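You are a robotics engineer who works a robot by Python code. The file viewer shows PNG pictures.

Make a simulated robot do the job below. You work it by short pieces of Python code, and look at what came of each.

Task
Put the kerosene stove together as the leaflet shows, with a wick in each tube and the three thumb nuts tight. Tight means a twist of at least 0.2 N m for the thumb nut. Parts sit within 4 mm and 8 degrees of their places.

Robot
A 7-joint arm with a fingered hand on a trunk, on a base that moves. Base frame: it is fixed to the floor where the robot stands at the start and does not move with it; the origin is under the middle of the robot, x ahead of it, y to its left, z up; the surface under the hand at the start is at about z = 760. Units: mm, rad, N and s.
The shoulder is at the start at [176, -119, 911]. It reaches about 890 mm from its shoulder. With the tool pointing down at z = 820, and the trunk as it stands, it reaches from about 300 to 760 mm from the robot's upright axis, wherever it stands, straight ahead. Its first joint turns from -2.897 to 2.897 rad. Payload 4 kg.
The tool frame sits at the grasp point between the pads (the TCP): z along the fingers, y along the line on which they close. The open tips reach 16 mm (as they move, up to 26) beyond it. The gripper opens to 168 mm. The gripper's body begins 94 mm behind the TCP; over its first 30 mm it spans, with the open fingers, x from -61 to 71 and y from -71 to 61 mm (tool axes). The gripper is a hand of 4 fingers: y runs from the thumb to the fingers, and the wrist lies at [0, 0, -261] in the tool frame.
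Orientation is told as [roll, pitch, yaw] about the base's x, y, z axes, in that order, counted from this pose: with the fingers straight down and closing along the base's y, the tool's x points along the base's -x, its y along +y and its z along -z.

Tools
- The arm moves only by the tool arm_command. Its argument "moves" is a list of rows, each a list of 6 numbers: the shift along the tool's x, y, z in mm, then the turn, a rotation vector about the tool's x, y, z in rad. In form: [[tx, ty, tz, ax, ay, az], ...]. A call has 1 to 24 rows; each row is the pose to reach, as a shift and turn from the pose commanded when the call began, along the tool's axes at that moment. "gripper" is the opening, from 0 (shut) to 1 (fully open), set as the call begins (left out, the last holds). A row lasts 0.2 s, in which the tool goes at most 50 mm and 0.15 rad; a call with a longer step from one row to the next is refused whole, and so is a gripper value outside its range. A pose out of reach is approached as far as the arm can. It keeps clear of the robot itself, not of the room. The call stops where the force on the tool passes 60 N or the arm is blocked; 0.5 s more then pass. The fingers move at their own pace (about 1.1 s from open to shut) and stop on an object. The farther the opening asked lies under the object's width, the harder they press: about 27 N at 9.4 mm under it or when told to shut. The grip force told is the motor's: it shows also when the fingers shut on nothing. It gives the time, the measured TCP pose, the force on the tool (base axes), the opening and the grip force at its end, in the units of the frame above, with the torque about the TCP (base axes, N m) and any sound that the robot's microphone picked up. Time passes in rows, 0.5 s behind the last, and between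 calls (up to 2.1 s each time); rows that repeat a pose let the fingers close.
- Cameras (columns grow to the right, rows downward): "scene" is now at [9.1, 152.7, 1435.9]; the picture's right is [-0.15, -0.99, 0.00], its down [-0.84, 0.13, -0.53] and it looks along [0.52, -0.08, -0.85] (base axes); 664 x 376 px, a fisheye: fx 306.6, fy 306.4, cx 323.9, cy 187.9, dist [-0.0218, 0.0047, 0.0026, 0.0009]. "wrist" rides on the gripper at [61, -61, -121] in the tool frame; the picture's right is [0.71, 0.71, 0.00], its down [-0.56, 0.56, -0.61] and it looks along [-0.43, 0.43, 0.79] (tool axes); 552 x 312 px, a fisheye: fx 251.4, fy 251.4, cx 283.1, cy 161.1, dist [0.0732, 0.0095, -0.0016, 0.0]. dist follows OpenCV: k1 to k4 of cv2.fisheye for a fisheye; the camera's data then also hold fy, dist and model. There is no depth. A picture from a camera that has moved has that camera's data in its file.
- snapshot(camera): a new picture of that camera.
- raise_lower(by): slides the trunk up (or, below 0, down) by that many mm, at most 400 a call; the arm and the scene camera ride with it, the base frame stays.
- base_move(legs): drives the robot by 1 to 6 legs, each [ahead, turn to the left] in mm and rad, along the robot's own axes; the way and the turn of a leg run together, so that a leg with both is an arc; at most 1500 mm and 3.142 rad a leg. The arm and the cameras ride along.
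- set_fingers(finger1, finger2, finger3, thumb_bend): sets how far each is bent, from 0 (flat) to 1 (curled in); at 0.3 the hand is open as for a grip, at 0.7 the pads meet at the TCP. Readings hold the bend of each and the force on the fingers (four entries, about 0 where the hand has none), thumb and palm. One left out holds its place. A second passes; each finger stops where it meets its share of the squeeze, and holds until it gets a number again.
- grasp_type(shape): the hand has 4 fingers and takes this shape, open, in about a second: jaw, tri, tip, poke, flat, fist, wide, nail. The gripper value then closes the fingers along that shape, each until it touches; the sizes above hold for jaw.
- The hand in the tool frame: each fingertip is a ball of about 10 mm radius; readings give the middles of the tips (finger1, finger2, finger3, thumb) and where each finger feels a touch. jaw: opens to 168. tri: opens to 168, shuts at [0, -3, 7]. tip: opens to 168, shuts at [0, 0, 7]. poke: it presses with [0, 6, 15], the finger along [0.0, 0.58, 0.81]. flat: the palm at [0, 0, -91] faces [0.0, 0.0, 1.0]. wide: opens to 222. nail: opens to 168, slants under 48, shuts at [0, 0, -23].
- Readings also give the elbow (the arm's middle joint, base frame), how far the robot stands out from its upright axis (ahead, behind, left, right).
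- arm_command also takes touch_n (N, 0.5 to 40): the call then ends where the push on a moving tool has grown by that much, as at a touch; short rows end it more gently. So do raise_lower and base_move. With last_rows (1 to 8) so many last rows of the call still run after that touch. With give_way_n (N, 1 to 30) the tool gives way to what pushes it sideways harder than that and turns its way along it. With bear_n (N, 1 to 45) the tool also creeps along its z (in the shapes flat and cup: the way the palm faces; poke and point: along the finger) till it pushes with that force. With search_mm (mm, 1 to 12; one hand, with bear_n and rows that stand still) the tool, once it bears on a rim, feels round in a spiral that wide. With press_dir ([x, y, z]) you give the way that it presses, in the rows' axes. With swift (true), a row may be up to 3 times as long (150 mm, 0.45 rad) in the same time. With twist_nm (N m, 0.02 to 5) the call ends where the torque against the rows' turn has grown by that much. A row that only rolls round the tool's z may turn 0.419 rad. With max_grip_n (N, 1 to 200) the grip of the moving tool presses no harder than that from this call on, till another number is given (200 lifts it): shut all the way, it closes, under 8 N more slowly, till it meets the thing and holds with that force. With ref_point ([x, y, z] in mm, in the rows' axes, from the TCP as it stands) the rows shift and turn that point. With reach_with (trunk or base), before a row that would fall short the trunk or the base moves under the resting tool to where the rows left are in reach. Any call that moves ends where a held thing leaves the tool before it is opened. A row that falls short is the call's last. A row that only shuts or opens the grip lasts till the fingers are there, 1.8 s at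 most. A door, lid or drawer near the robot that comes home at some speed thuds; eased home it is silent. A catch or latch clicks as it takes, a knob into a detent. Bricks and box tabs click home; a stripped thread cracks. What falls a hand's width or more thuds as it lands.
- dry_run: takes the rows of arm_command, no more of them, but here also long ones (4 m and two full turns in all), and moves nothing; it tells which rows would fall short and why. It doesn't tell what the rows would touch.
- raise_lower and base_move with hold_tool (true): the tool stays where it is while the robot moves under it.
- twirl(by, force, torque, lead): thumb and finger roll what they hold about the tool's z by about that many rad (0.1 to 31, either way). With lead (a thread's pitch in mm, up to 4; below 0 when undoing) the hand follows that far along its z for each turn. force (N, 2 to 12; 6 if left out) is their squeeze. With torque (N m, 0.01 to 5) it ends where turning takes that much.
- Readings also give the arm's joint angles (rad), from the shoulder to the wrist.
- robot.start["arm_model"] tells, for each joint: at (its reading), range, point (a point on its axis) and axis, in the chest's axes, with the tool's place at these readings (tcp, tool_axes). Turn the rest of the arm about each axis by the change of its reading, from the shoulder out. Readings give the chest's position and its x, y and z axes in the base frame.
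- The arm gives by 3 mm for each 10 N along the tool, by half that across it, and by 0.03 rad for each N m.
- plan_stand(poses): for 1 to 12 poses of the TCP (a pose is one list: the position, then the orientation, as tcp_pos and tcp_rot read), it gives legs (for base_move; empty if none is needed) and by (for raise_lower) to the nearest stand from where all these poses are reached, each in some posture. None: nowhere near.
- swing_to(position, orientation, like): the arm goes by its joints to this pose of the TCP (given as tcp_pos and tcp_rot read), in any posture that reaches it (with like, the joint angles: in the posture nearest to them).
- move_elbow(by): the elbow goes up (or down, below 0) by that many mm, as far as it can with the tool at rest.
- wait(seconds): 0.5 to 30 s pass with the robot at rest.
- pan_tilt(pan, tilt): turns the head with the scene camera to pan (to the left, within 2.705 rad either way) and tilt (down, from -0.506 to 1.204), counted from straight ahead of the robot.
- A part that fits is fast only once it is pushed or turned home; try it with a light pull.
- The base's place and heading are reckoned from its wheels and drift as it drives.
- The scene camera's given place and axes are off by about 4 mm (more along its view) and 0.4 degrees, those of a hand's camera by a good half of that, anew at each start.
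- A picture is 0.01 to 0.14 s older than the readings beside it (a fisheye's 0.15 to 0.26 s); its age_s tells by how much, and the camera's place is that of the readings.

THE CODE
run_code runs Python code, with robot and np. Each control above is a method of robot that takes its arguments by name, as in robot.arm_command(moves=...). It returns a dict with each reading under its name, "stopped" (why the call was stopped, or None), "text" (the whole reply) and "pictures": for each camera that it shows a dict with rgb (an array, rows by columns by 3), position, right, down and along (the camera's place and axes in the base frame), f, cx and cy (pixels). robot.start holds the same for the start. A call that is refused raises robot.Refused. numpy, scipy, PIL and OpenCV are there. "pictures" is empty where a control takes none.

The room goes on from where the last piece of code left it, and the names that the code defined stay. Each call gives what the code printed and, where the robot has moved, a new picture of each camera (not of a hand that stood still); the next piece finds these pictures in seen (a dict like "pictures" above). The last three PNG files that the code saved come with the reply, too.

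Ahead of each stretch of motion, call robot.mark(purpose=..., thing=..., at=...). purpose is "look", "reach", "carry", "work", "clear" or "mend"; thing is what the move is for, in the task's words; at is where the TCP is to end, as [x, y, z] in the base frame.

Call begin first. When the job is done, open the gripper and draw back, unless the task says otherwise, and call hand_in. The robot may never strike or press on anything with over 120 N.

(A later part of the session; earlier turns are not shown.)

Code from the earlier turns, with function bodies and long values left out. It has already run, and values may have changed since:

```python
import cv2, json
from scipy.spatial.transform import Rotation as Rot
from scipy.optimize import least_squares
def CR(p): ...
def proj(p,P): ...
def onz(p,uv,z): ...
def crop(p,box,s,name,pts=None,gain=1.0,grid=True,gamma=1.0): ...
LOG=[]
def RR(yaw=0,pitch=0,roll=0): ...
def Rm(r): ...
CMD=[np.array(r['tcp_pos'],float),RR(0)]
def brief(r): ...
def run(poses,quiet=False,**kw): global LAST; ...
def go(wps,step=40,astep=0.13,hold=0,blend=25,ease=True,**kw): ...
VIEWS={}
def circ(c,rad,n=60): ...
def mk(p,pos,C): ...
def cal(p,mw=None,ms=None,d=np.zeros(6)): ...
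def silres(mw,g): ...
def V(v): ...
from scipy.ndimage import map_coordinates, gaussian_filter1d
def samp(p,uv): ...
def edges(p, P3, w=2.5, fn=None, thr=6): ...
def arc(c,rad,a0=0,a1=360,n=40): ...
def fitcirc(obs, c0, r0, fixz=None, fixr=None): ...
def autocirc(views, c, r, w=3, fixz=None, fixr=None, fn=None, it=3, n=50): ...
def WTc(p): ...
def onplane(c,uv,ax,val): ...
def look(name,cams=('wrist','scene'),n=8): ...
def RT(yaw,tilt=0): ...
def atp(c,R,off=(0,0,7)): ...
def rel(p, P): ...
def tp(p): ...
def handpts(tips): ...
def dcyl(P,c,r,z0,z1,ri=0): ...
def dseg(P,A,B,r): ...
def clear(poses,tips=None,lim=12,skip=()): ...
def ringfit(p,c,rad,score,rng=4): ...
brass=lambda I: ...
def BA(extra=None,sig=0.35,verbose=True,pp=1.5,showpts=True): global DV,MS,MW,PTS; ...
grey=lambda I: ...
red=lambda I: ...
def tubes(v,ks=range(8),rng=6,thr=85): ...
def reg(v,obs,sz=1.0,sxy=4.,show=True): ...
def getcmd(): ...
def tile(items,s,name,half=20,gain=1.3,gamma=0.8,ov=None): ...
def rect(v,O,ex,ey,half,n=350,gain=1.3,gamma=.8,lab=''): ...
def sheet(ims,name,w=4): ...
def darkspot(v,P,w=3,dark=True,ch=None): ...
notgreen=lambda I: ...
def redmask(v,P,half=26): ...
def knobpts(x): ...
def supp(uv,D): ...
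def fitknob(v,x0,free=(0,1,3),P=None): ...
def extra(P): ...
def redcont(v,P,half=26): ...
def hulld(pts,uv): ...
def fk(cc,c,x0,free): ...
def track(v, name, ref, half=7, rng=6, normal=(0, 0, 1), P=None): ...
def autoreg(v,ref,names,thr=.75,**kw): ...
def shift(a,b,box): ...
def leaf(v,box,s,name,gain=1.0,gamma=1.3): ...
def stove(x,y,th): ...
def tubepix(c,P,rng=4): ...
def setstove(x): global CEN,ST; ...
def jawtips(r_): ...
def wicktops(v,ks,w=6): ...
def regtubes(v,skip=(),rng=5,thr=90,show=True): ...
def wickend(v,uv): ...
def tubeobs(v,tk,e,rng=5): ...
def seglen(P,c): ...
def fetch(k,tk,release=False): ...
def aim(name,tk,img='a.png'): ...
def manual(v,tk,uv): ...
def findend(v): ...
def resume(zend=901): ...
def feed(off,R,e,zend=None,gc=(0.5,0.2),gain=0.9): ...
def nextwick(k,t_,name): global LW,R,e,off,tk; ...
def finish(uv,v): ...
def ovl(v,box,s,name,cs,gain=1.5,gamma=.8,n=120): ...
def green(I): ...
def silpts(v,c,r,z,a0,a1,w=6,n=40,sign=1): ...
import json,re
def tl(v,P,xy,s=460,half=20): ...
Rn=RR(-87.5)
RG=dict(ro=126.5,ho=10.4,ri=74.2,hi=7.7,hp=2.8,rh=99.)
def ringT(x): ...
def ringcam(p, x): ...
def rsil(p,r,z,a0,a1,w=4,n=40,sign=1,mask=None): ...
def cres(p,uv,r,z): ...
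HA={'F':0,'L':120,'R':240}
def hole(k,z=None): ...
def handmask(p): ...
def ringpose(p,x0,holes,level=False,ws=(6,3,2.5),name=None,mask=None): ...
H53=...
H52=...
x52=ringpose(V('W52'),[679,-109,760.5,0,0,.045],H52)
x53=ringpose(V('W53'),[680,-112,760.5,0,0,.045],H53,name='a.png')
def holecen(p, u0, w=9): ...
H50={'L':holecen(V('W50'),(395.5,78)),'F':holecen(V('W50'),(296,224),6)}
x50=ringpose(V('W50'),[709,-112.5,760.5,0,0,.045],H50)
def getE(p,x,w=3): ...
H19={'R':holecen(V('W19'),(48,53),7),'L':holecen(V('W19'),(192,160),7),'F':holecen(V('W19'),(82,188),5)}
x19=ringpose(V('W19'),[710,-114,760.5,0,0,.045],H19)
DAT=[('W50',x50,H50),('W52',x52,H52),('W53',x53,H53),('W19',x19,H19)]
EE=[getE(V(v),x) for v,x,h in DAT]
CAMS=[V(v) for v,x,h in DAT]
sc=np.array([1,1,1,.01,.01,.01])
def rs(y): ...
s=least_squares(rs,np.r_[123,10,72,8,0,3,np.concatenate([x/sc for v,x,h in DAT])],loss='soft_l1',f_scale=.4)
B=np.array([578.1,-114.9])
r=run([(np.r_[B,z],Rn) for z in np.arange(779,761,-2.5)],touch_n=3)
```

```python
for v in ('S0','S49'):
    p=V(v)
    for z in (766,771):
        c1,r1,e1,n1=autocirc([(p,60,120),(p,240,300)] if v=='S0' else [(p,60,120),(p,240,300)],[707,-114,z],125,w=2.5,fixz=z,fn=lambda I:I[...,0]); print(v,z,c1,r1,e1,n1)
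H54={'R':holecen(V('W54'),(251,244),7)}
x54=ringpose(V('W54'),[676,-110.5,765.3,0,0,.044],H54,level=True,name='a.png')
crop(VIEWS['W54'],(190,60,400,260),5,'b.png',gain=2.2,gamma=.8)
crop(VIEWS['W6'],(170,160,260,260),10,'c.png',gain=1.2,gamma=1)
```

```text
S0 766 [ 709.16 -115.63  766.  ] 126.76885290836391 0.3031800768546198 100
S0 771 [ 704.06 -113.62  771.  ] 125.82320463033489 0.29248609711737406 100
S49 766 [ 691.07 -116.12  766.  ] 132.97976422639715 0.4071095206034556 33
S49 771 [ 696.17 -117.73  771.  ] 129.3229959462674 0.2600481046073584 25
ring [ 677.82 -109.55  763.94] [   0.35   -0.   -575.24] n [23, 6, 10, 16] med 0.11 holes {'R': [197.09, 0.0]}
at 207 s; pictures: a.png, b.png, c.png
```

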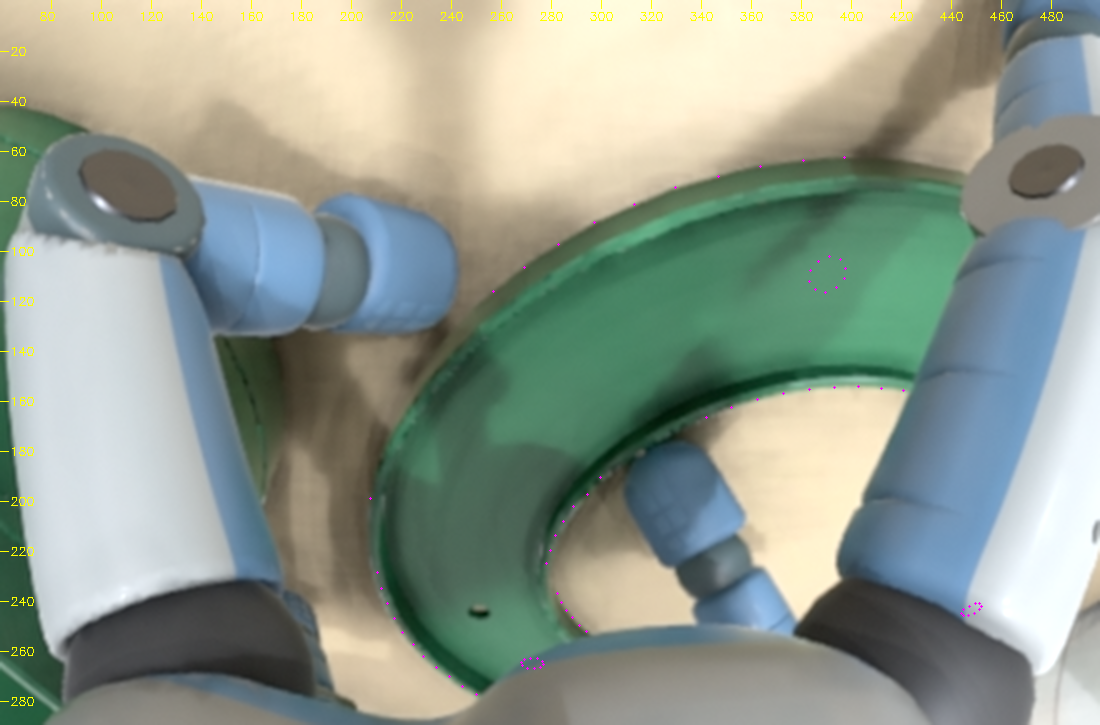

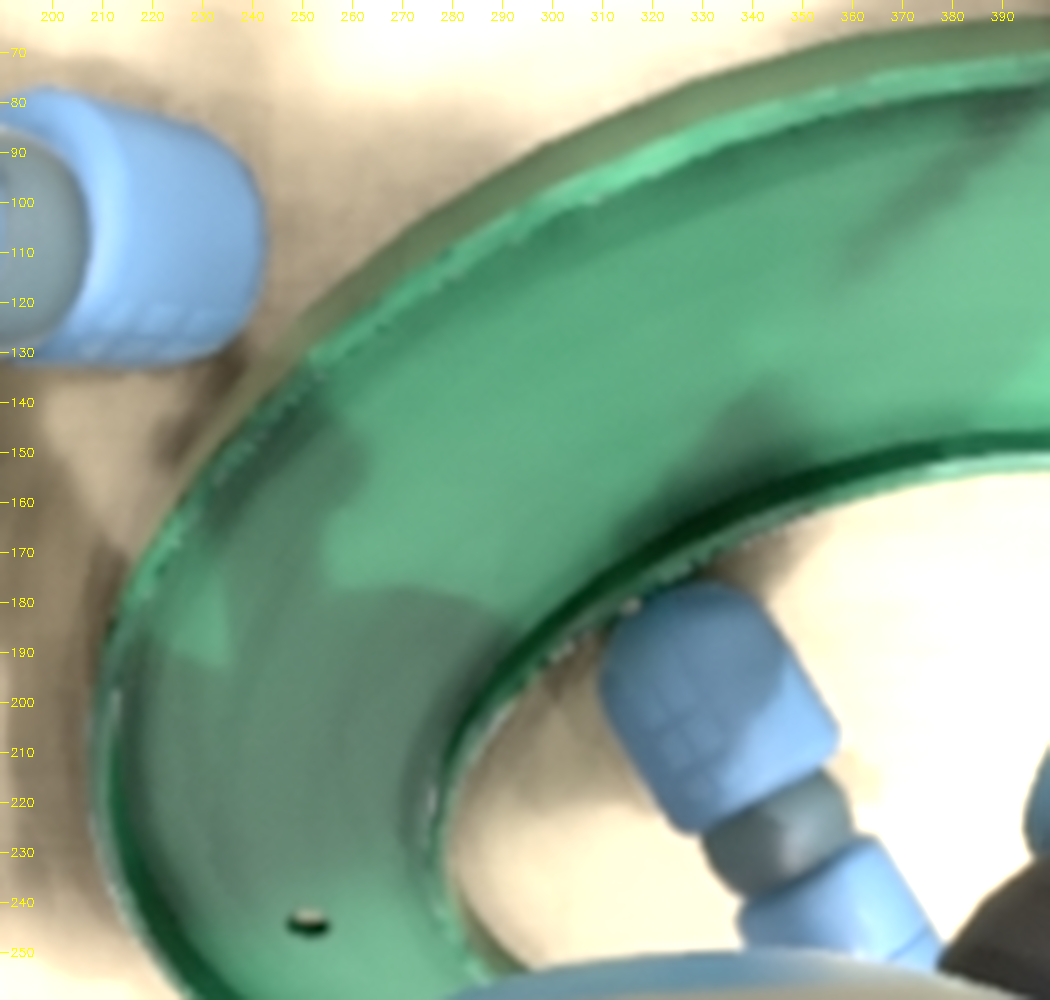

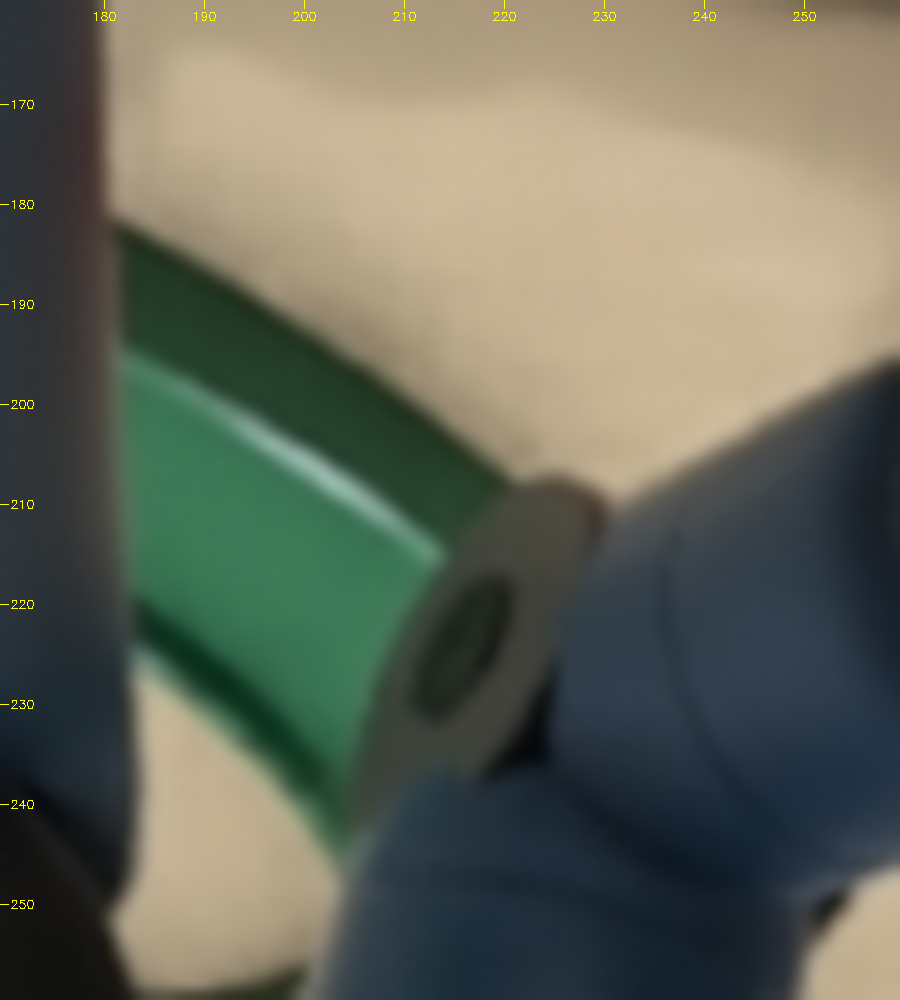

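```python
B=np.array([579.3,-114.6])
robot.mark(purpose='mend',thing='top ring',at=[float(B[0]),float(B[1]),779.])
r=run([(np.r_[B,z],Rn) for z in (774,787)],quiet=True)
r=robot.grasp_type(shape='tip'); LAST=r; LOG.append(r['text']); print(r['fingertips'])
r=run([(np.r_[B,z],Rn) for z in (787,786,785,784)],gripper=0.36); print(r['fingertips'])
r=run([(np.r_[B,z],Rn) for z in np.arange(782,773,-2)],touch_n=4); print(r['fingertips'],r['bend'])
look('55',('wrist',)); crop(VIEWS['W55'],(60,0,500,290),2.5,'a.png',gain=1.6,gamma=.8)
```

```text
[[124.6, -0.5, -13.5], [-0.5, 91.0, 7.6], [-124.0, 0.2, -12.8], [0.1, -92.1, 7.0]]
t=211.7 stop=None pos=[580.7, -113.5, 782.6] rot=[  0.2  -0.3 -87.3] F=[0.6, 0.8, -0.4] T=[-0.03, -0.02, 0.01] w=60.2 gf=0.2 ff=[0.0, 0.0, 0.0, 0.1, 0.0, 0.0] | joints allow a turn about the tool's z of=[3.316, -2.967]
   cmd-meas [-1.4 -1.1  1.4] q [0.209, -0.03, 0.658, 1.538, 0.003, 0.942, -0.227] elbow [326.5, -66.2, 1182.1] chest z 997.0
[[124.6, -0.5, -13.5], [0.6, 39.2, 7.3], [-125.4, -0.1, -13.1], [0.0, -38.8, 7.3]]
t=213.2 stop=stopped in row 5: the force on the tool changed by as much as was asked; the commanded pose now lies on the row's line, as far along as the tool got pos=[580.2, -115.8, 778.1] rot=[  0.1  -0.3 -87.3] F=[0.7, 0.2, 0.8] T=[0.01, 0.01, -0.01] w=60.8 gf=0.1 ff=[0.0, 0.2, 0.1, 0.0, 0.6, 0.1] | touch=[None, None, None, [1.9, -42.1, 17.2]] | joints allow a turn about the tool's z of=[3.316, -2.967] | stopped in row 5=the force on the tool changed by as much as was asked; the commanded pose now lies on the row's line, as far along as the tool got
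   cmd-meas [0. 0. 0.] q [0.211, -0.028, 0.672, 1.534, 0.003, 0.932, -0.23] elbow [331.7, -68.5, 1180.2] chest z 997.0
[[123.7, -0.2, -11.6], [0.6, 39.2, 7.3], [-125.4, -0.1, -13.1], [-0.2, -40.0, 7.5]] [0.05, 0.55, 0.04, 0.55]
55 cmd [ 580.2 -115.8  778.1] read [ 580.2 -115.8  778.1] cam [ 580.23 -117.07  779.22] [  0.08  -0.12 -87.46]
at 213 s; pictures: scene, wrist, a.png
```

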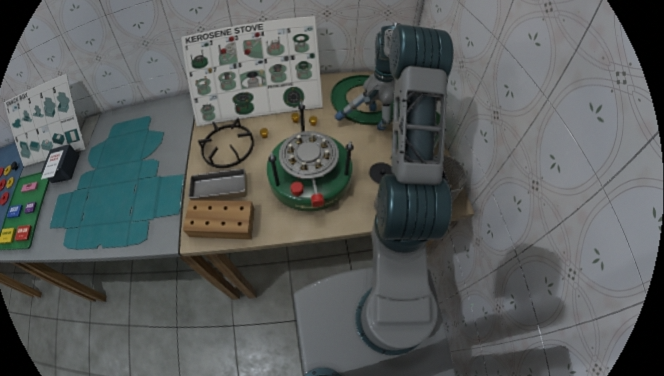

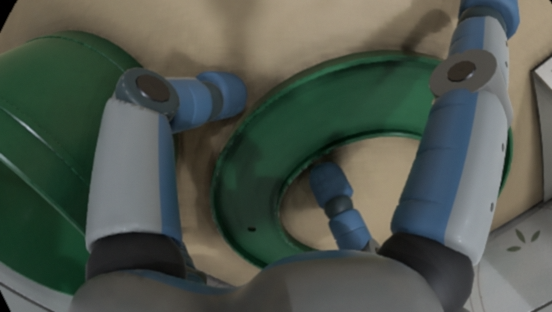

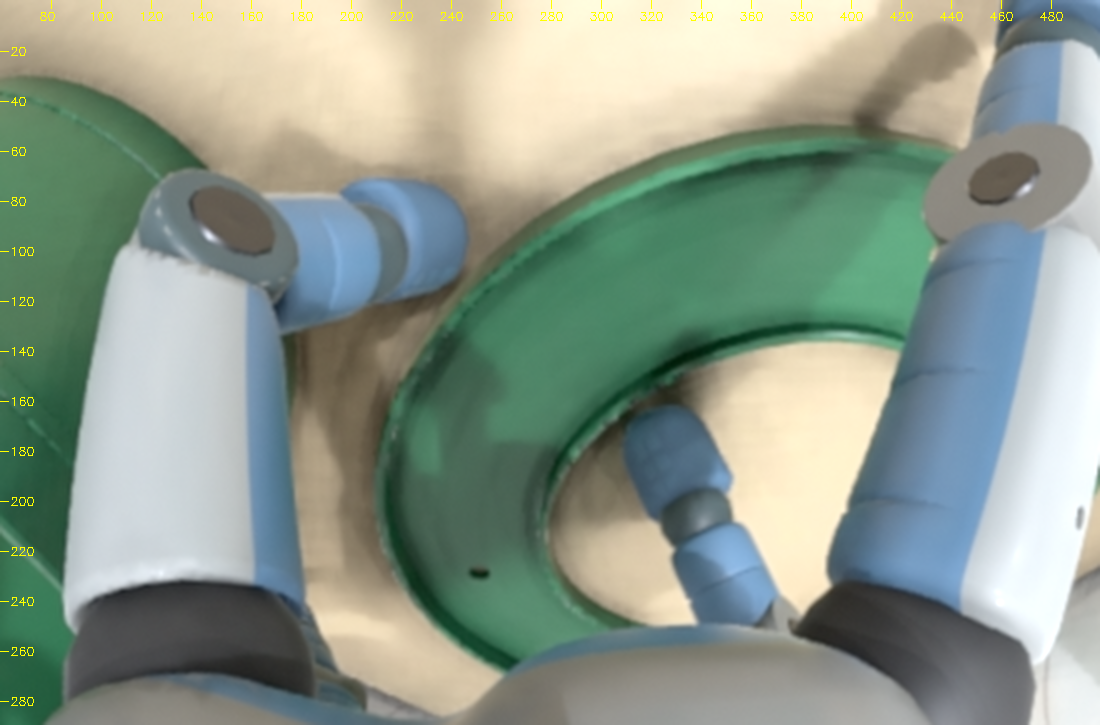

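```python
CMD[0]=getcmd(); CMD[1]=Rn; print(CMD[0]); zt=CMD[0][2]
P=np.array([579.3,-113.6,zt-0.9])
r=run([(P,Rn)]*3,gripper=0.0); print(r['fingertips'],r['bend'])
look('56',('wrist',)); crop(VIEWS['W56'],(60,0,500,290),2.5,'a.png',gain=1.6,gamma=.8)
```

```text
[ 579.77 -114.42  778.27]
t=214.3 stop=None pos=[580.5, -113.2, 778.1] rot=[  0.3  -0.3 -87.4] F=[0.6, 0.0, 1.4] T=[-0.02, -0.16, -0.08] w=49.0 gf=27.2 ff=[0.1, 18.3, 0.1, 0.0, 17.8, 0.1] | mean force=[-0.12, -0.11, 2.2] | touch=[None, [0.7, 27.3, 7.8], None, [-0.6, -25.0, 6.2]] | joints allow a turn about the tool's z of=[3.316, -2.967]
   cmd-meas [-1.2  -0.4  -0.73] q [0.209, -0.03, 0.668, 1.543, 0.003, 0.925, -0.225] elbow [331.7, -68.4, 1180.4] chest z 997.0
[[121.2, 0.4, -10.2], [0.4, 32.6, 5.6], [-122.1, -0.2, -10.3], [0.1, -30.5, 6.2]] [0.08, 0.59, 0.06, 0.58]
56 cmd [ 579.3  -113.6   777.37] read [ 580.5 -113.2  778.1] cam [ 580.45 -112.35  778.01] [  0.34  -0.15 -87.49]
at 214 s; pictures: scene, wrist, a.png
```

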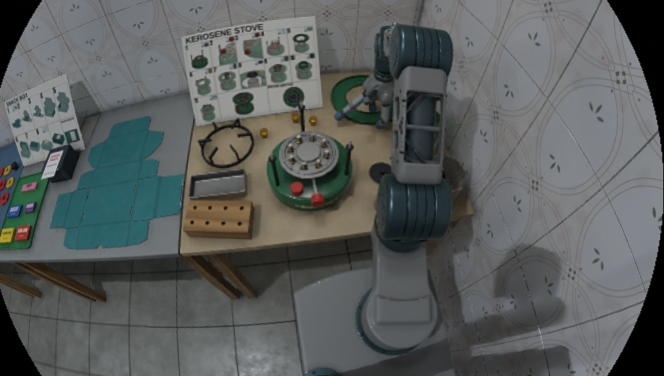

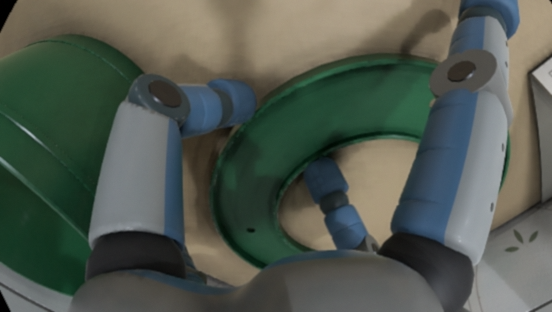

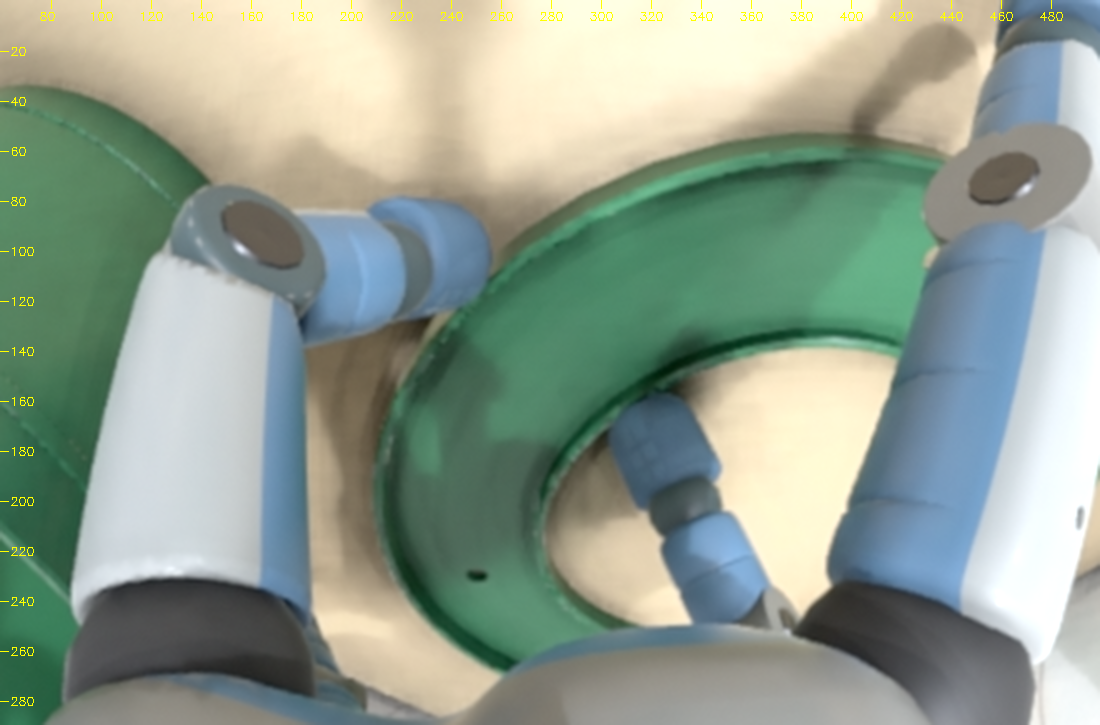

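```python
import inspect
src=inspect.getsource(ringpose).replace("o+[y[3:5]*(10 if level else 1e-3)]","o+[y[3:5]*(10 if level else 1e-3),[(y[5]-x0[5]*100)*.02]]").replace("[3*(proj","[2*(proj")
exec(src)
H56={'R':holecen(V('W56'),(250.5,230),7)}
x56=ringpose(V('W56'),[678,-110,764.5,0,0,.044],H56)
robot.mark(purpose='carry',thing='top ring',at=[293.8,114.3,945.])
r=run([(P+[0,0,dz],Rn) for dz in (2,5,9,14,20,24,24,24)]); print(r['fingertips'],r['bend'])
look('57',('wrist',)); crop(VIEWS['W57'],(60,0,500,290),2.5,'a.png',gain=1.6,gamma=.8)
```

```text
ring [ 678.19 -108.05  765.85] [ 0.28 -0.38  1.29] n [26, 14, 13, 11] med 0.16 holes {'R': [-0.13, 0.06]}
t=215.9 stop=stopped in row 6: the held thing left the tool; the commanded pose is now the measured one pos=[579.1, -112.6, 792.8] rot=[  0.2  -0.3 -87.3] F=[-0.3, -0.6, -0.2] T=[-0.02, 0.0, -0.02] w=20.5 gf=0.0 ff=[0.1, 0.0, 0.0, 0.1, 0.0, 0.0] | joints allow a turn about the tool's z of=[3.316, -2.967] | stopped in row 6=the held thing left the tool; the commanded pose is now the measured one
   cmd-meas [0. 0. 0.] q [0.208, -0.03, 0.635, 1.538, 0.003, 0.965, -0.225] elbow [324.0, -67.2, 1182.6] chest z 997.0
[[121.8, 0.1, -10.8], [0.0, 17.8, 6.0], [-121.8, 0.1, -11.1], [-0.4, -19.9, 5.8]] [0.07, 0.67, 0.07, 0.65]
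57 cmd [ 579.1 -112.6  792.8] read [ 579.1 -112.6  792.8] cam [ 578.03 -113.42  793.94] [  0.17  -0.15 -87.36]
at 216 s; pictures: scene, wrist, a.png
```

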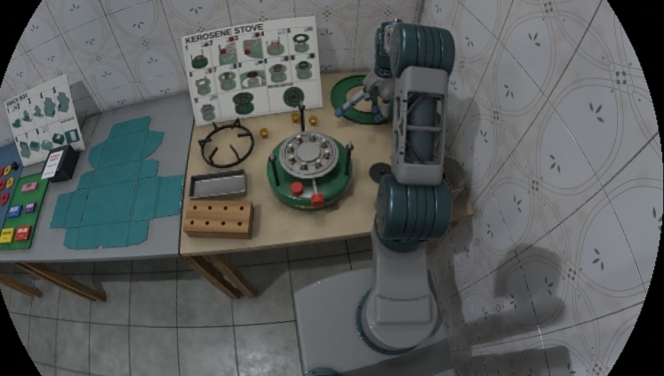

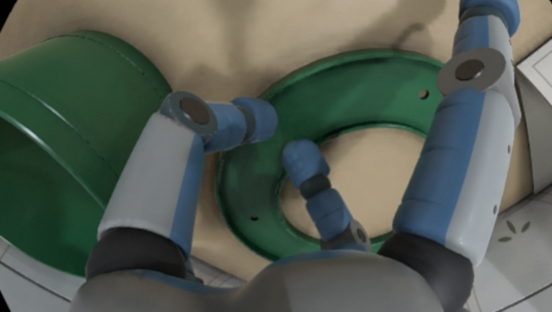

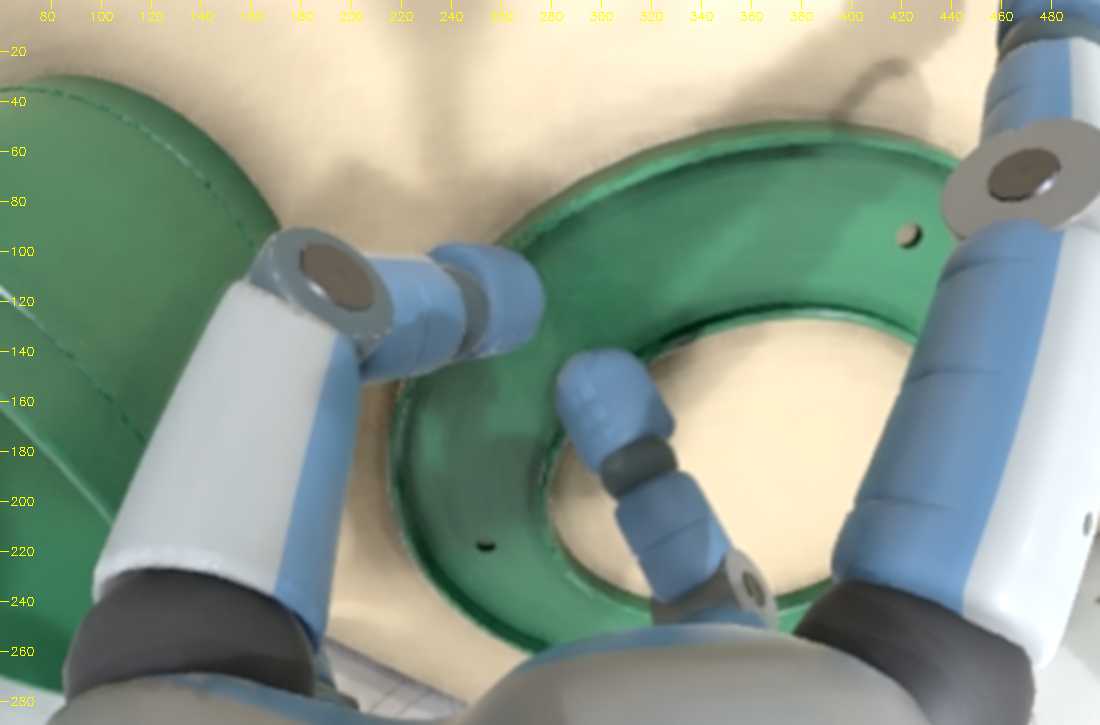

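```python
H57={'R':holecen(V('W57'),(254,217.5),7),'L':holecen(V('W57'),(423,94),9)}
x57=ringpose(V('W57'),[678,-108,765,0,0,.03],H57)
AZ=160.; Rd=RR(AZ-225); ua=np.array([np.cos(np.radians(AZ)),np.sin(np.radians(AZ))]); B=x57[:2]+ua*86.5; print(B)
print(clear([(np.r_[B,779],Rd)],jawtips(62),lim=40,skip=('table',)),clear([(np.r_[B,803],Rd)],jawtips(94),lim=40,skip=('table',)))
CMD[0]=getcmd()
robot.mark(purpose='mend',thing='top ring',at=[float(B[0]),float(B[1]),779.])
r=go([(np.r_[B,803],Rd)],25,quiet=True)
r=robot.grasp_type(shape='jaw'); LAST=r; LOG.append(r['text'])
r=run([(np.r_[B,z],Rd) for z in (802,800,798,797)],gripper=0.625); print(r['fingertips'],r['bend'])
look('58',('wrist',)); crop(VIEWS['W58'],(60,0,500,290),2.5,'a.png',gain=1.6,gamma=.8)
```

```text
ring [ 677.06 -108.91  765.6 ] [ 0.13 -0.09  3.07] n [17, 18, 15, 17] med 0.13 holes {'R': [0.14, 0.4], 'L': [0.08, 0.62]}
[595.78 -79.32]
{'casing': (29.5, 'f4prox', [596.0, -79.0, 779.0])} {'casing': (16.3, 'f4dist', [596.0, -79.0, 803.0])}
t=221.1 stop=None pos=[595.8, -78.5, 795.6] rot=[  0.1  -0.2 -65.1] F=[-0.5, -0.1, 0.3] T=[0.01, 0.0, 0.01] w=105.2 gf=0.0 ff=[0.0, 0.0, 0.1, 0.0, 0.0, 0.0] | joints allow a turn about the tool's z of=[3.665, -2.618]
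   cmd-meas [-0.02 -0.82  1.4 ] q [0.204, -0.106, 0.674, 1.456, 0.005, 1.009, -0.534] elbow [334.6, -51.5, 1180.6] chest z 997.0
[[61.9, -0.1, 7.5], [-0.3, 61.6, 7.1], [-60.4, -0.4, 7.7], [0.1, -61.9, 7.0]] [0.45, 0.45, 0.45, 0.45]
58 cmd [595.78 -79.32 797.  ] read [595.8 -78.5 795.6] cam [595.55 -78.13 797.22] [  0.01  -0.19 -65.19]
at 221 s; pictures: scene, wrist, a.png
```

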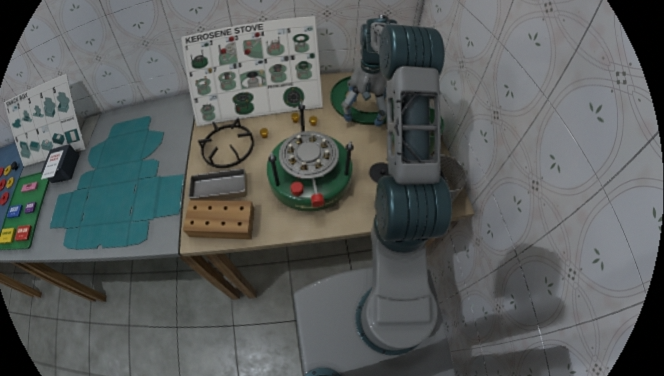

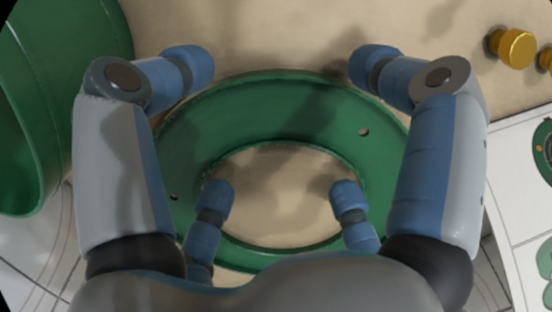

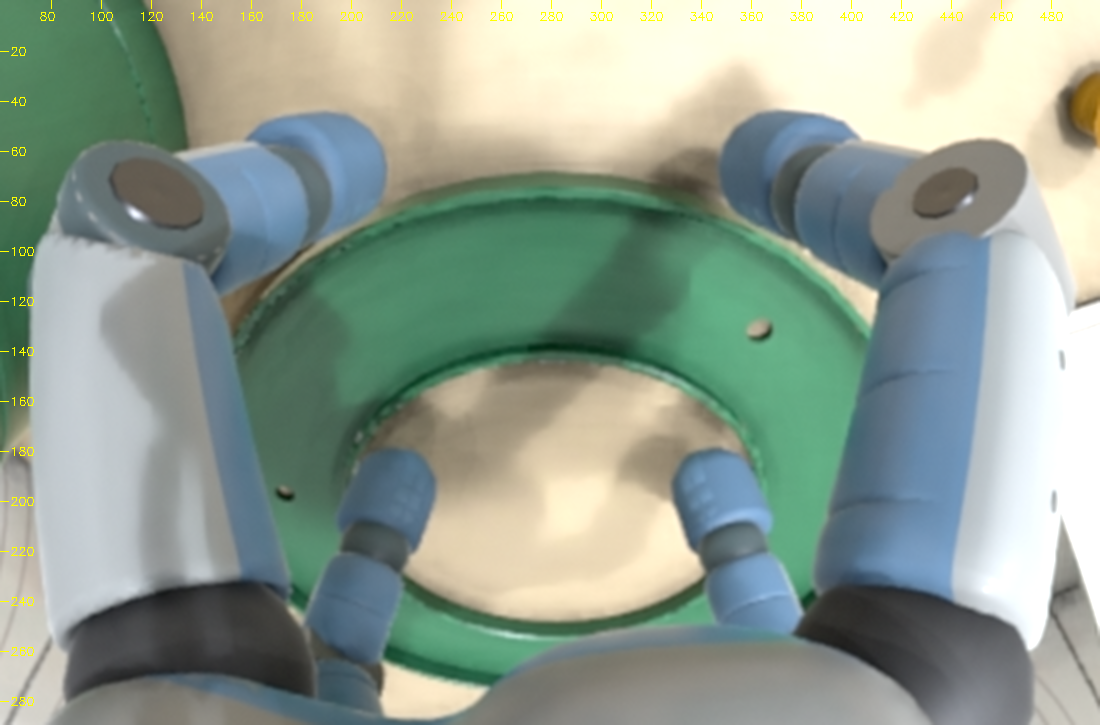

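```python
H58={'R':holecen(V('W58'),(173.7,196.5),6),'L':holecen(V('W58'),(363,131),8)}
x58=ringpose(V('W58'),x57,H58)
t,R=tp(V('W58')); T=t+np.array(LAST['fingertips'])@R.T; D=np.linalg.norm(T[:,:2]-x58[:2],axis=1); print(D)
tgt=x58[:2]+ua*85.5; B=CMD[0][:2]+0.7*(tgt-t[:2]); print(tgt,B)
r=run([(np.r_[B,z],Rd) for z in (792,788)],quiet=True)
r=run([(np.r_[B,z],Rd) for z in np.arange(786,773,-2)],touch_n=4); print(r['fingertips'],r['bend'])
```

```text
ring [ 677.52 -108.25  764.53] [ 0.22 -0.13  3.15] n [8, 28, 10, 19] med 0.14 holes {'R': [-0.25, 0.16], 'L': [0.01, 1.0]}
[138.22  61.41  62.17 138.24]
[597.17 -79.01] [596.91 -79.93]
t=224.0 stop=stopped in row 7: the force on the tool changed by as much as was asked; the commanded pose now lies on the row's line, as far along as the tool got pos=[596.7, -79.7, 778.0] rot=[  0.2  -0.1 -65.1] F=[0.4, -0.4, 1.4] T=[0.03, 0.02, 0.0] w=105.5 gf=0.2 ff=[0.7, 0.4, 0.0, 0.1, 0.0, 0.1] | touch=[[66.7, 0.2, 17.1], [1.4, 65.9, 16.9], None, None] | joints allow a turn about the tool's z of=[3.665, -2.618] | stopped in row 7=the force on the tool changed by as much as was asked; the commanded pose now lies on the row's line, as far along as the tool got
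   cmd-meas [0. 0. 0.] q [0.206, -0.103, 0.714, 1.463, 0.002, 0.963, -0.536] elbow [341.7, -50.5, 1169.3] chest z 996.9
[[61.9, -0.1, 7.5], [-0.3, 61.6, 7.1], [-62.2, -0.3, 6.9], [0.1, -61.9, 7.0]] [0.45, 0.45, 0.45, 0.45]
at 224 s; pictures: scene, wrist
```

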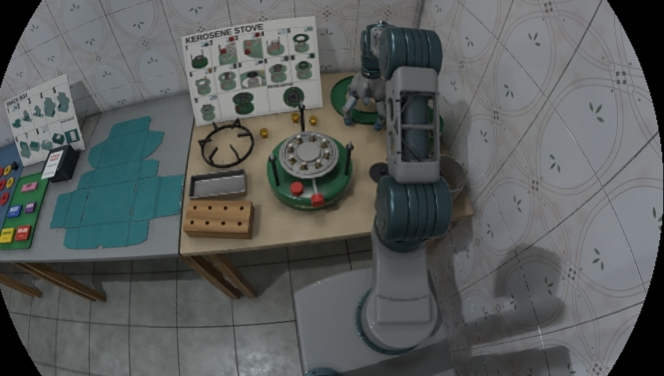

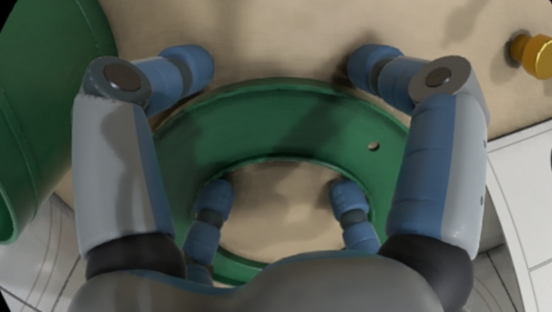

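```python
CMD[0]=getcmd(); CMD[1]=Rd; print(CMD[0]); zt=CMD[0][2]
def axrot(az,deg): return Rot.from_rotvec(np.radians(deg)*np.array([-np.sin(np.radians(az)),np.cos(np.radians(az)),0])).as_matrix()  # positive: the side at azimuth az goes down
Rd2=axrot(AZ-180,0.5)@Rd; P=np.r_[B,zt-0.4]
r=run([(P,Rd2)],quiet=True)
r=robot.set_fingers(finger1=0.7,thumb_bend=0.7); LAST=r; LOG.append(r['text']); brief(r); print(r['fingertips'],r['bend'])
look('59',('wrist',)); crop(VIEWS['W59'],(60,0,500,290),2.5,'a.png',gain=1.6,gamma=.8)
```

```text
[597.08 -79.82 777.13]
t=225.7 stop=the force on the tool passed its limit at 73 N (the readings are from after the stop); the commanded pose is now the measured one pos=[600.0, -79.8, 785.1] rot=[ -1.3  -0.2 -64.9] F=[1.4, 1.7, 3.7] T=[0.1, 0.03, 0.39] w=46.7 gf=6.0 ff=[0.0, 0.4, 6.9, 0.0, 4.3, 0.0] | mean force=[0.92, 0.83, 6.03] | touch=[None, [5.0, 64.4, 14.8], [-67.3, -3.7, 17.0], [-2.9, -38.3, 14.7]] | stops so far=1, the hardest at 73 N
[[46.9, 0.8, 13.0], [-0.3, 61.6, 7.1], [-62.2, -0.3, 6.9], [0.0, -39.9, 14.4]] [0.51, 0.45, 0.45, 0.64]
59 cmd [596.91 -79.93 776.73] read [600.  -79.8 785.1] cam [598.83 -80.07 784.82] [ -1.34  -0.19 -64.85]
at 226 s; hardest force stop 73 N; pictures: scene, wrist, a.png
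```

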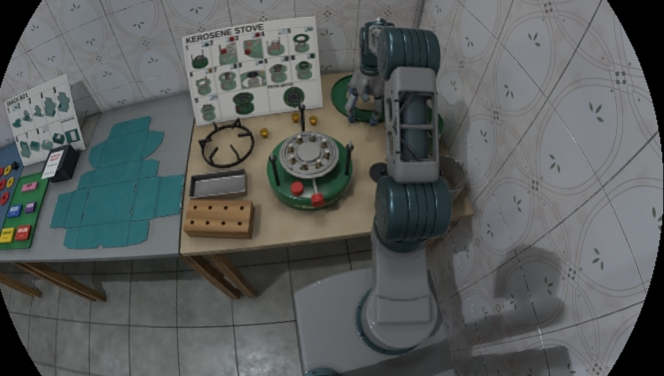

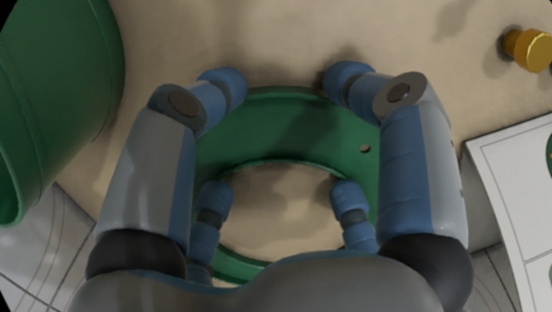

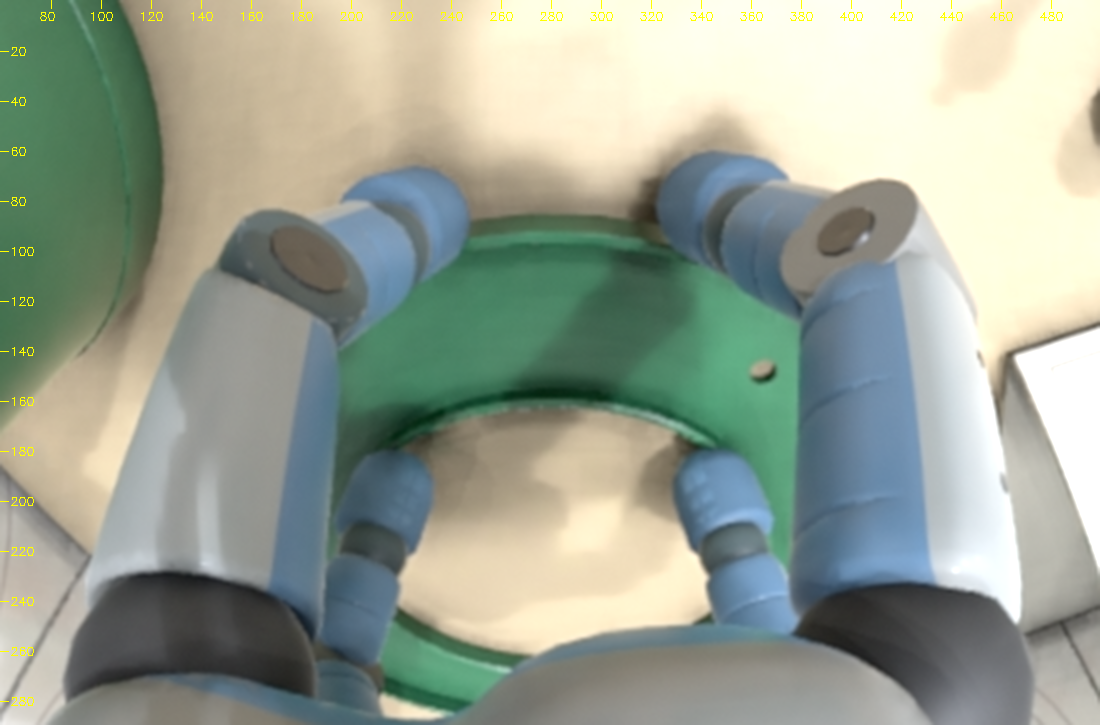

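```python
CMD[1]=Rm(LAST); CMD[0]=getcmd(); print(CMD[0])
robot.mark(purpose='mend',thing='top ring',at=[604.,-82.,779.])
H59={'L':holecen(V('W59'),(364.5,147.5),8)}
x59=ringpose(V('W59'),x58+[8,-3,0,0,0,0],H59)
B=x59[:2]+ua*85.5; print(B)
r=run([(np.r_[CMD[0][:2],791],Rd2),(np.r_[B,796],Rd2),(np.r_[B,796],Rd2)],gripper=0.625); print(r['fingertips'],r['bend'])
look('60',('wrist',)); crop(VIEWS['W60'],(60,0,500,290),2.5,'a.png',gain=1.6,gamma=.8)
```

```text
[597.76 -80.7  781.96]
ring [ 689.43 -112.87  759.22] [-2.44 -0.63  2.29] n [6, 14, 4, 14] med 0.23 holes {'L': [-0.01, 0.01]}
[609.09 -83.63]
t=226.7 stop=None pos=[609.5, -84.1, 797.4] rot=[  0.1   0.6 -65.3] F=[-0.2, -0.4, -0.2] T=[0.02, -0.01, 0.0] w=126.2 gf=0.0 ff=[0.0, 0.0, 0.0, 0.0, 0.0, 0.0] | joints allow a turn about the tool's z of=[3.665, -2.618] | stops so far=1, the hardest at 73 N
   cmd-meas [-0.41  0.47 -1.4 ] q [0.206, -0.089, 0.731, 1.354, -0.021, 1.058, -0.531] elbow [345.4, -58.7, 1168.0] chest z 997.1
[[63.4, 0.3, 6.8], [0.1, 89.3, 7.0], [-88.8, -0.5, 7.4], [-0.7, -64.6, 5.9]] [0.44, 0.32, 0.32, 0.44]
60 cmd [609.09 -83.63 796.  ] read [609.5 -84.1 797.4] cam [608.99 -83.74 797.21] [  0.19   0.56 -65.26]
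at 227 s; pictures: scene, wrist, a.png
```

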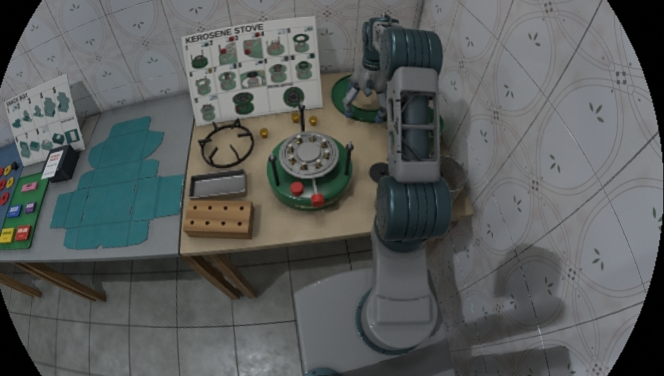

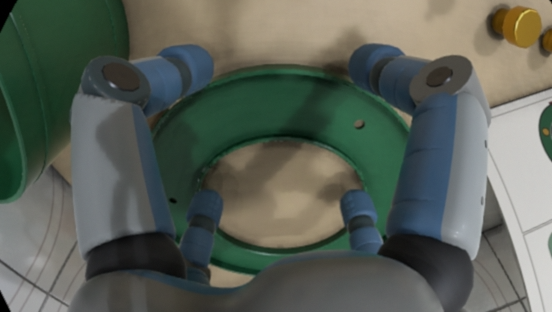

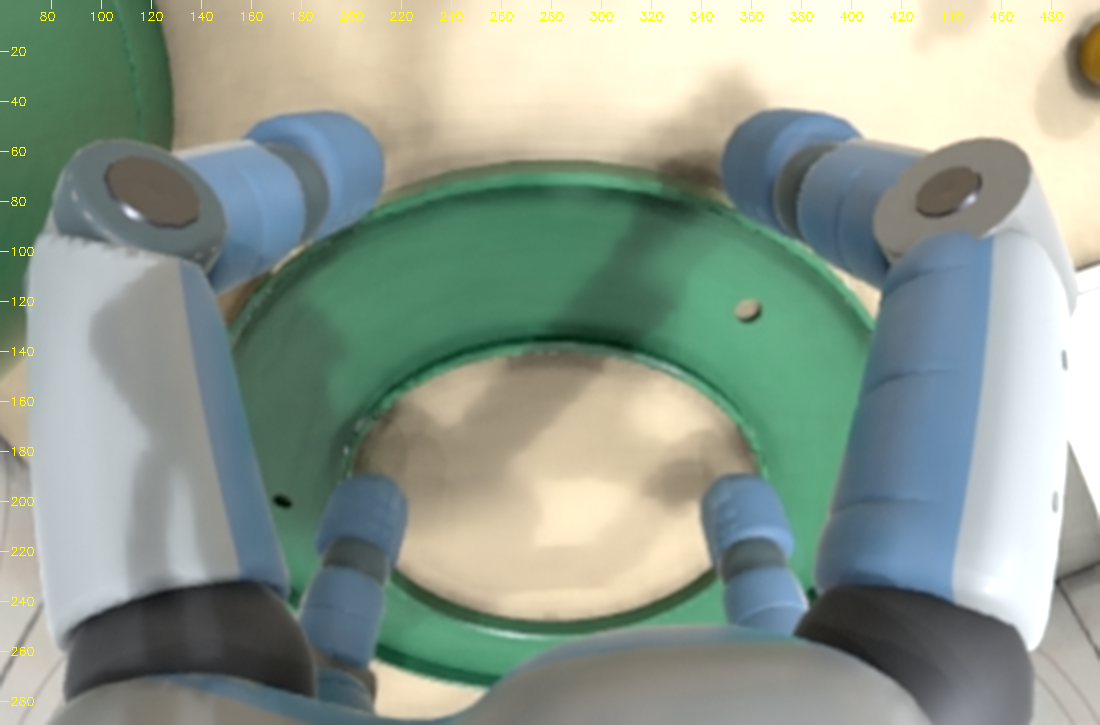

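```python
r=robot.snapshot(camera='wrist'); print(r.keys()); print(r['text'][:800])
d=robot.dry_run(moves=[[0,0,0,0,0,0]]); T=np.array(d['fingertips at the last pose, as now bent (base frame)']); print((T-CMD[0])@CMD[1])
H60={'R':holecen(V('W60'),(172.5,200),6),'L':holecen(V('W60'),(359,123.5),8)}
x60=ringpose(V('W60'),[688,-112,765,0,0,.05],H60)
for l in LOG:
    m=re.search(r'fingertips: (\[\[.*?\]\])',l); b=re.search(r'bend: (\[.*\])',l); ff=re.search(r'finger forces: (\[.*\])',l); tm=re.search(r'time_s: (\S+)',l)
    if m and float(tm.group(1))<86: print(tm.group(1),b.group(1),m.group(1),ff.group(1),re.search(r'finger_force: (\S+)',l).group(1))
```

```text
dict_keys(['stopped', 'text', 'taken', 'pictures'])
taken
[[ 62.73  -0.58   6.39]
 [ -0.26  68.26   6.58]
 [-69.69  -0.53   6.57]
 [  0.18 -62.84   7.39]]
ring [ 687.37 -112.54  765.3 ] [0.27 0.02 6.24] n [7, 29, 8, 19] med 0.12 holes {'R': [-0.11, 0.07], 'L': [-0.06, 0.58]}
5.4 [0.05, 0.52, 0.93, 0.52] [[124.3, -0.3, -12.7], [-0.3, 47.0, 6.5], [24.4, -0.3, -35.0], [-0.5, -46.4, 6.8]] [0.0, 0.0, 0.0, 0.0, 0.1, 0.0] 0.0
8.4 [0.05, 0.58, 1.0, 0.58] [[124.3, -0.3, -12.7], [-0.2, 35.2, 7.1], [22.7, -1.3, -52.1], [0.3, -34.1, 6.9]] [0.0, 0.0, 0.0, 0.0, 0.0, 0.0] 0.1
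9.9 [0.05, 0.58, 1.0, 0.58] [[124.3, -0.3, -12.7], [-0.2, 35.2, 7.1], [22.7, -1.3, -52.1], [0.3, -34.1, 6.9]] [0.1, 0.1, 0.0, 0.0, 0.1, 0.0] 0.0
17.4 [0.05, 0.62, 1.0, 0.66] [[124.3, -0.3, -12.7], [0.6, 24.4, 8.9], [22.7, -1.3, -52.1], [0.2, -17.7, 6.7]] [0.0, 6.8, 0.0, 0.0, 6.9, 0.0] 7.1
18.9 [0.05, 0.62, 1.0, 0.66] [[124.3, -0.3, -12.7], [0.6, 24.4, 8.9], [22.7, -1.3, -52.1], [0.2, -17.7, 6.7]] [0.0, 6.8, 0.0, 0.0, 6.8, 0.0] 6.5
19.6 [0.05, 0.62, 1.0, 0.66] [[124.3, -0.3, -12.7], [0.6, 24.4, 8.9], [22.7, -1.3, -52.1], [0.2, -17.7, 6.7]] [0.0, 6.8, 0.0, 0.1, 6.8, 0.1] 6.5
21.8 [0.05, 0.63, 1.0, 0.65] [[124.3, -0.3, -12.7], [-0.3, 22.9, 7.1], [22.7, -1.3, -52.1], [-0.8, -20.6, 7.1]] [0.0, 5.8, 0.1, 0.0, 5.4, 0.1] 5.4
23.1 [0.05, 0.62, 1.0, 0.66] [[124.3, -0.3, -12.7], [0.0, 26.2, 9.1], [22.7, -1.3, -52.1], [-0.1, -17.1, 5.6]] [0.0, 8.7, 0.1, 0.0, 8.4, 0.1] 8.4
25.8 [0.05, 0.59, 1.0, 0.64] [[124.3, -0.3, -12.7], [-0.2, 32.2, 7.5], [22.7, -1.3, -52.1], [0.2, -21.7, 6.6]] [0.0, 0.0, 0.0, 0.0, 0.0, 0.1] 0.1
28.6 [0.05, 0.71, 1.0, 0.7] [[124.3, -0.3, -12.7], [-0.1, 8.5, 6.2], [22.7, -1.3, -52.1], [0.6, -9.8, 7.7]] [0.0, 0.0, 0.1, 0.0, 0.1, 0.0] 0.0
31.1 [0.05, 0.71, 1.0, 0.69] [[124.3, -0.3, -12.7], [-0.1, 8.5, 6.2], [22.7, -1.3, -52.1], [0.2, -11.9, 7.2]] [0.0, 0.1, 0.1, 0.0, 2.2, 0.1] 1.0
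32.7 [0.05, 0.71, 1.0, 0.7] [[124.3, -0.3, -12.7], [-0.1, 8.5, 6.2], [22.7, -1.3, -52.1], [0.2, -10.1, 6.9]] [0.1, 0.1, 0.1, 0.1, 0.0, 0.0] 0.1
39.2 [0.05, 0.58, 1.0, 0.58] [[124.3, -0.3, -12.7], [-0.1, 34.5, 6.9], [22.7, -1.3, -52.1], [-0.7, -35.1, 7.7]] [0.0, 0.0, 0.0, 0.0, 0.1, 0.1] 0.0
40.7 [0.05, 0.58, 1.0, 0.58] [[124.3, -0.3, -12.7], [-0.1, 34.5, 6.9], [22.7, -1.3, -52.1], [-0.7, -35.1, 7.7]] [0.0, 0.1, 0.0, 0.1, 0.1, 0.0] 0.1
46.0 [0.05, 0.61, 1.0, 0.66] [[124.3, -0.3, -12.7], [1.0, 25.1, 11.1], [22.7, -1.3, -52.1], [-0.3, -17.5, 5.7]] [0.0, 6.3, 0.0, 0.0, 6.3, 0.1] 5.7
46.9 [0.05, 0.61, 1.0, 0.66] [[124.3, -0.3, -12.7], [1.0, 25.1, 11.1], [22.7, -1.3, -52.1], [-0.3, -17.5, 5.7]] [0.0, 6.3, 0.1, 0.1, 6.3, 0.0] 6.6
48.8 [0.05, 0.61, 1.0, 0.66] [[124.3, -0.3, -12.7], [1.0, 25.1, 11.1], [22.7, -1.3, -52.1], [-0.3, -17.5, 5.7]] [0.0, 6.8, 0.0, 0.1, 6.1, 0.0] 6.4
51.7 [0.05, 0.61, 1.0, 0.66] [[124.3, -0.3, -12.7], [0.3, 25.8, 12.1], [22.7, -1.3, -52.1], [0.1, -15.8, 5.9]] [0.0, 6.6, 0.1, 0.0, 5.4, 0.1] 5.9
53.3 [0.05, 0.62, 1.0, 0.66] [[124.3, -0.3, -12.7], [0.0, 23.4, 11.5], [22.7, -1.3, -52.1], [0.9, -14.5, 5.3]] [0.0, 5.1, 0.0, 0.0, 4.5, 0.1] 4.8
60.5 [0.62, 0.63, 1.0, 0.65] [[22.5, 0.1, 10.4], [0.1, 23.7, 10.1], [22.7, -1.3, -52.1], [0.9, -18.4, 6.4]] [7.7, 5.0, 0.0, 0.0, 2.2, 0.0] 7.5
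63.1 [0.52, 0.63, 1.0, 0.66] [[46.6, 0.2, 10.4], [-0.7, 22.6, 11.4], [22.7, -1.3, -52.1], [0.4, -18.2, 6.8]] [0.0, 8.1, 0.1, 0.1, 4.5, 0.1] 6.6
64.2 [0.51, 0.64, 1.0, 0.66] [[48.4, -0.1, 10.8], [0.1, 21.0, 10.1], [22.7, -1.3, -52.1], [0.0, -20.6, 7.6]] [0.1, 5.8, 0.0, 0.1, 3.4, 0.1] 4.9
68.3 [0.6, 0.68, 1.0, 0.66] [[29.4, -0.3, 10.7], [-0.1, 13.0, 8.2], [22.7, -1.3, -52.1], [-0.7, -18.8, 7.2]] [10.7, 7.1, 0.1, 0.1, 0.8, 0.1] 9.1
71.5 [0.45, 0.65, 1.0, 0.62] [[61.5, -0.5, 6.4], [0.6, 20.5, 7.3], [22.7, -1.3, -52.1], [-0.3, -25.5, 6.1]] [0.0, 0.1, 0.1, 0.0, 0.0, 0.0] 0.0
73.5 [0.45, 0.6, 1.0, 0.71] [[61.5, -0.5, 6.4], [-0.3, 29.7, 5.9], [22.7, -1.3, -52.1], [-0.2, -9.5, 6.4]] [0.0, 0.0, 0.1, 0.1, 0.0, 0.1] 0.2
77.5 [0.45, 0.6, 1.0, 0.7] [[61.5, -0.5, 6.4], [-0.3, 29.7, 5.9], [22.7, -1.3, -52.1], [0.2, -8.6, 5.7]] [0.0, 0.0, 0.1, 0.0, 15.3, 0.0] 7.9
80.5 [0.45, 0.6, 1.0, 0.7] [[61.5, -0.5, 6.4], [-0.3, 29.7, 5.9], [22.7, -1.3, -52.1], [0.4, -9.5, 6.8]] [0.0, 0.0, 0.0, 0.1, 0.0, 0.0] 0.0
83.8 [0.63, 0.63, 0.62, 0.62] [[24.9, 0.5, 5.2], [0.4, 26.3, 5.0], [-26.3, 0.0, 6.0], [-0.2, -24.3, 5.5]] [0.1, 0.0, 0.0, 0.0, 0.0, 0.1] 0.0
84.9 [0.62, 0.62, 0.62, 0.62] [[26.1, -0.4, 6.5], [0.4, 27.2, 6.6], [-27.3, 0.0, 6.9], [-0.5, -26.5, 6.8]] [0.1, 0.0, 0.0, 0.0, 0.0, 0.1] 0.0
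at 227 s; pictures: scene, wrist
```

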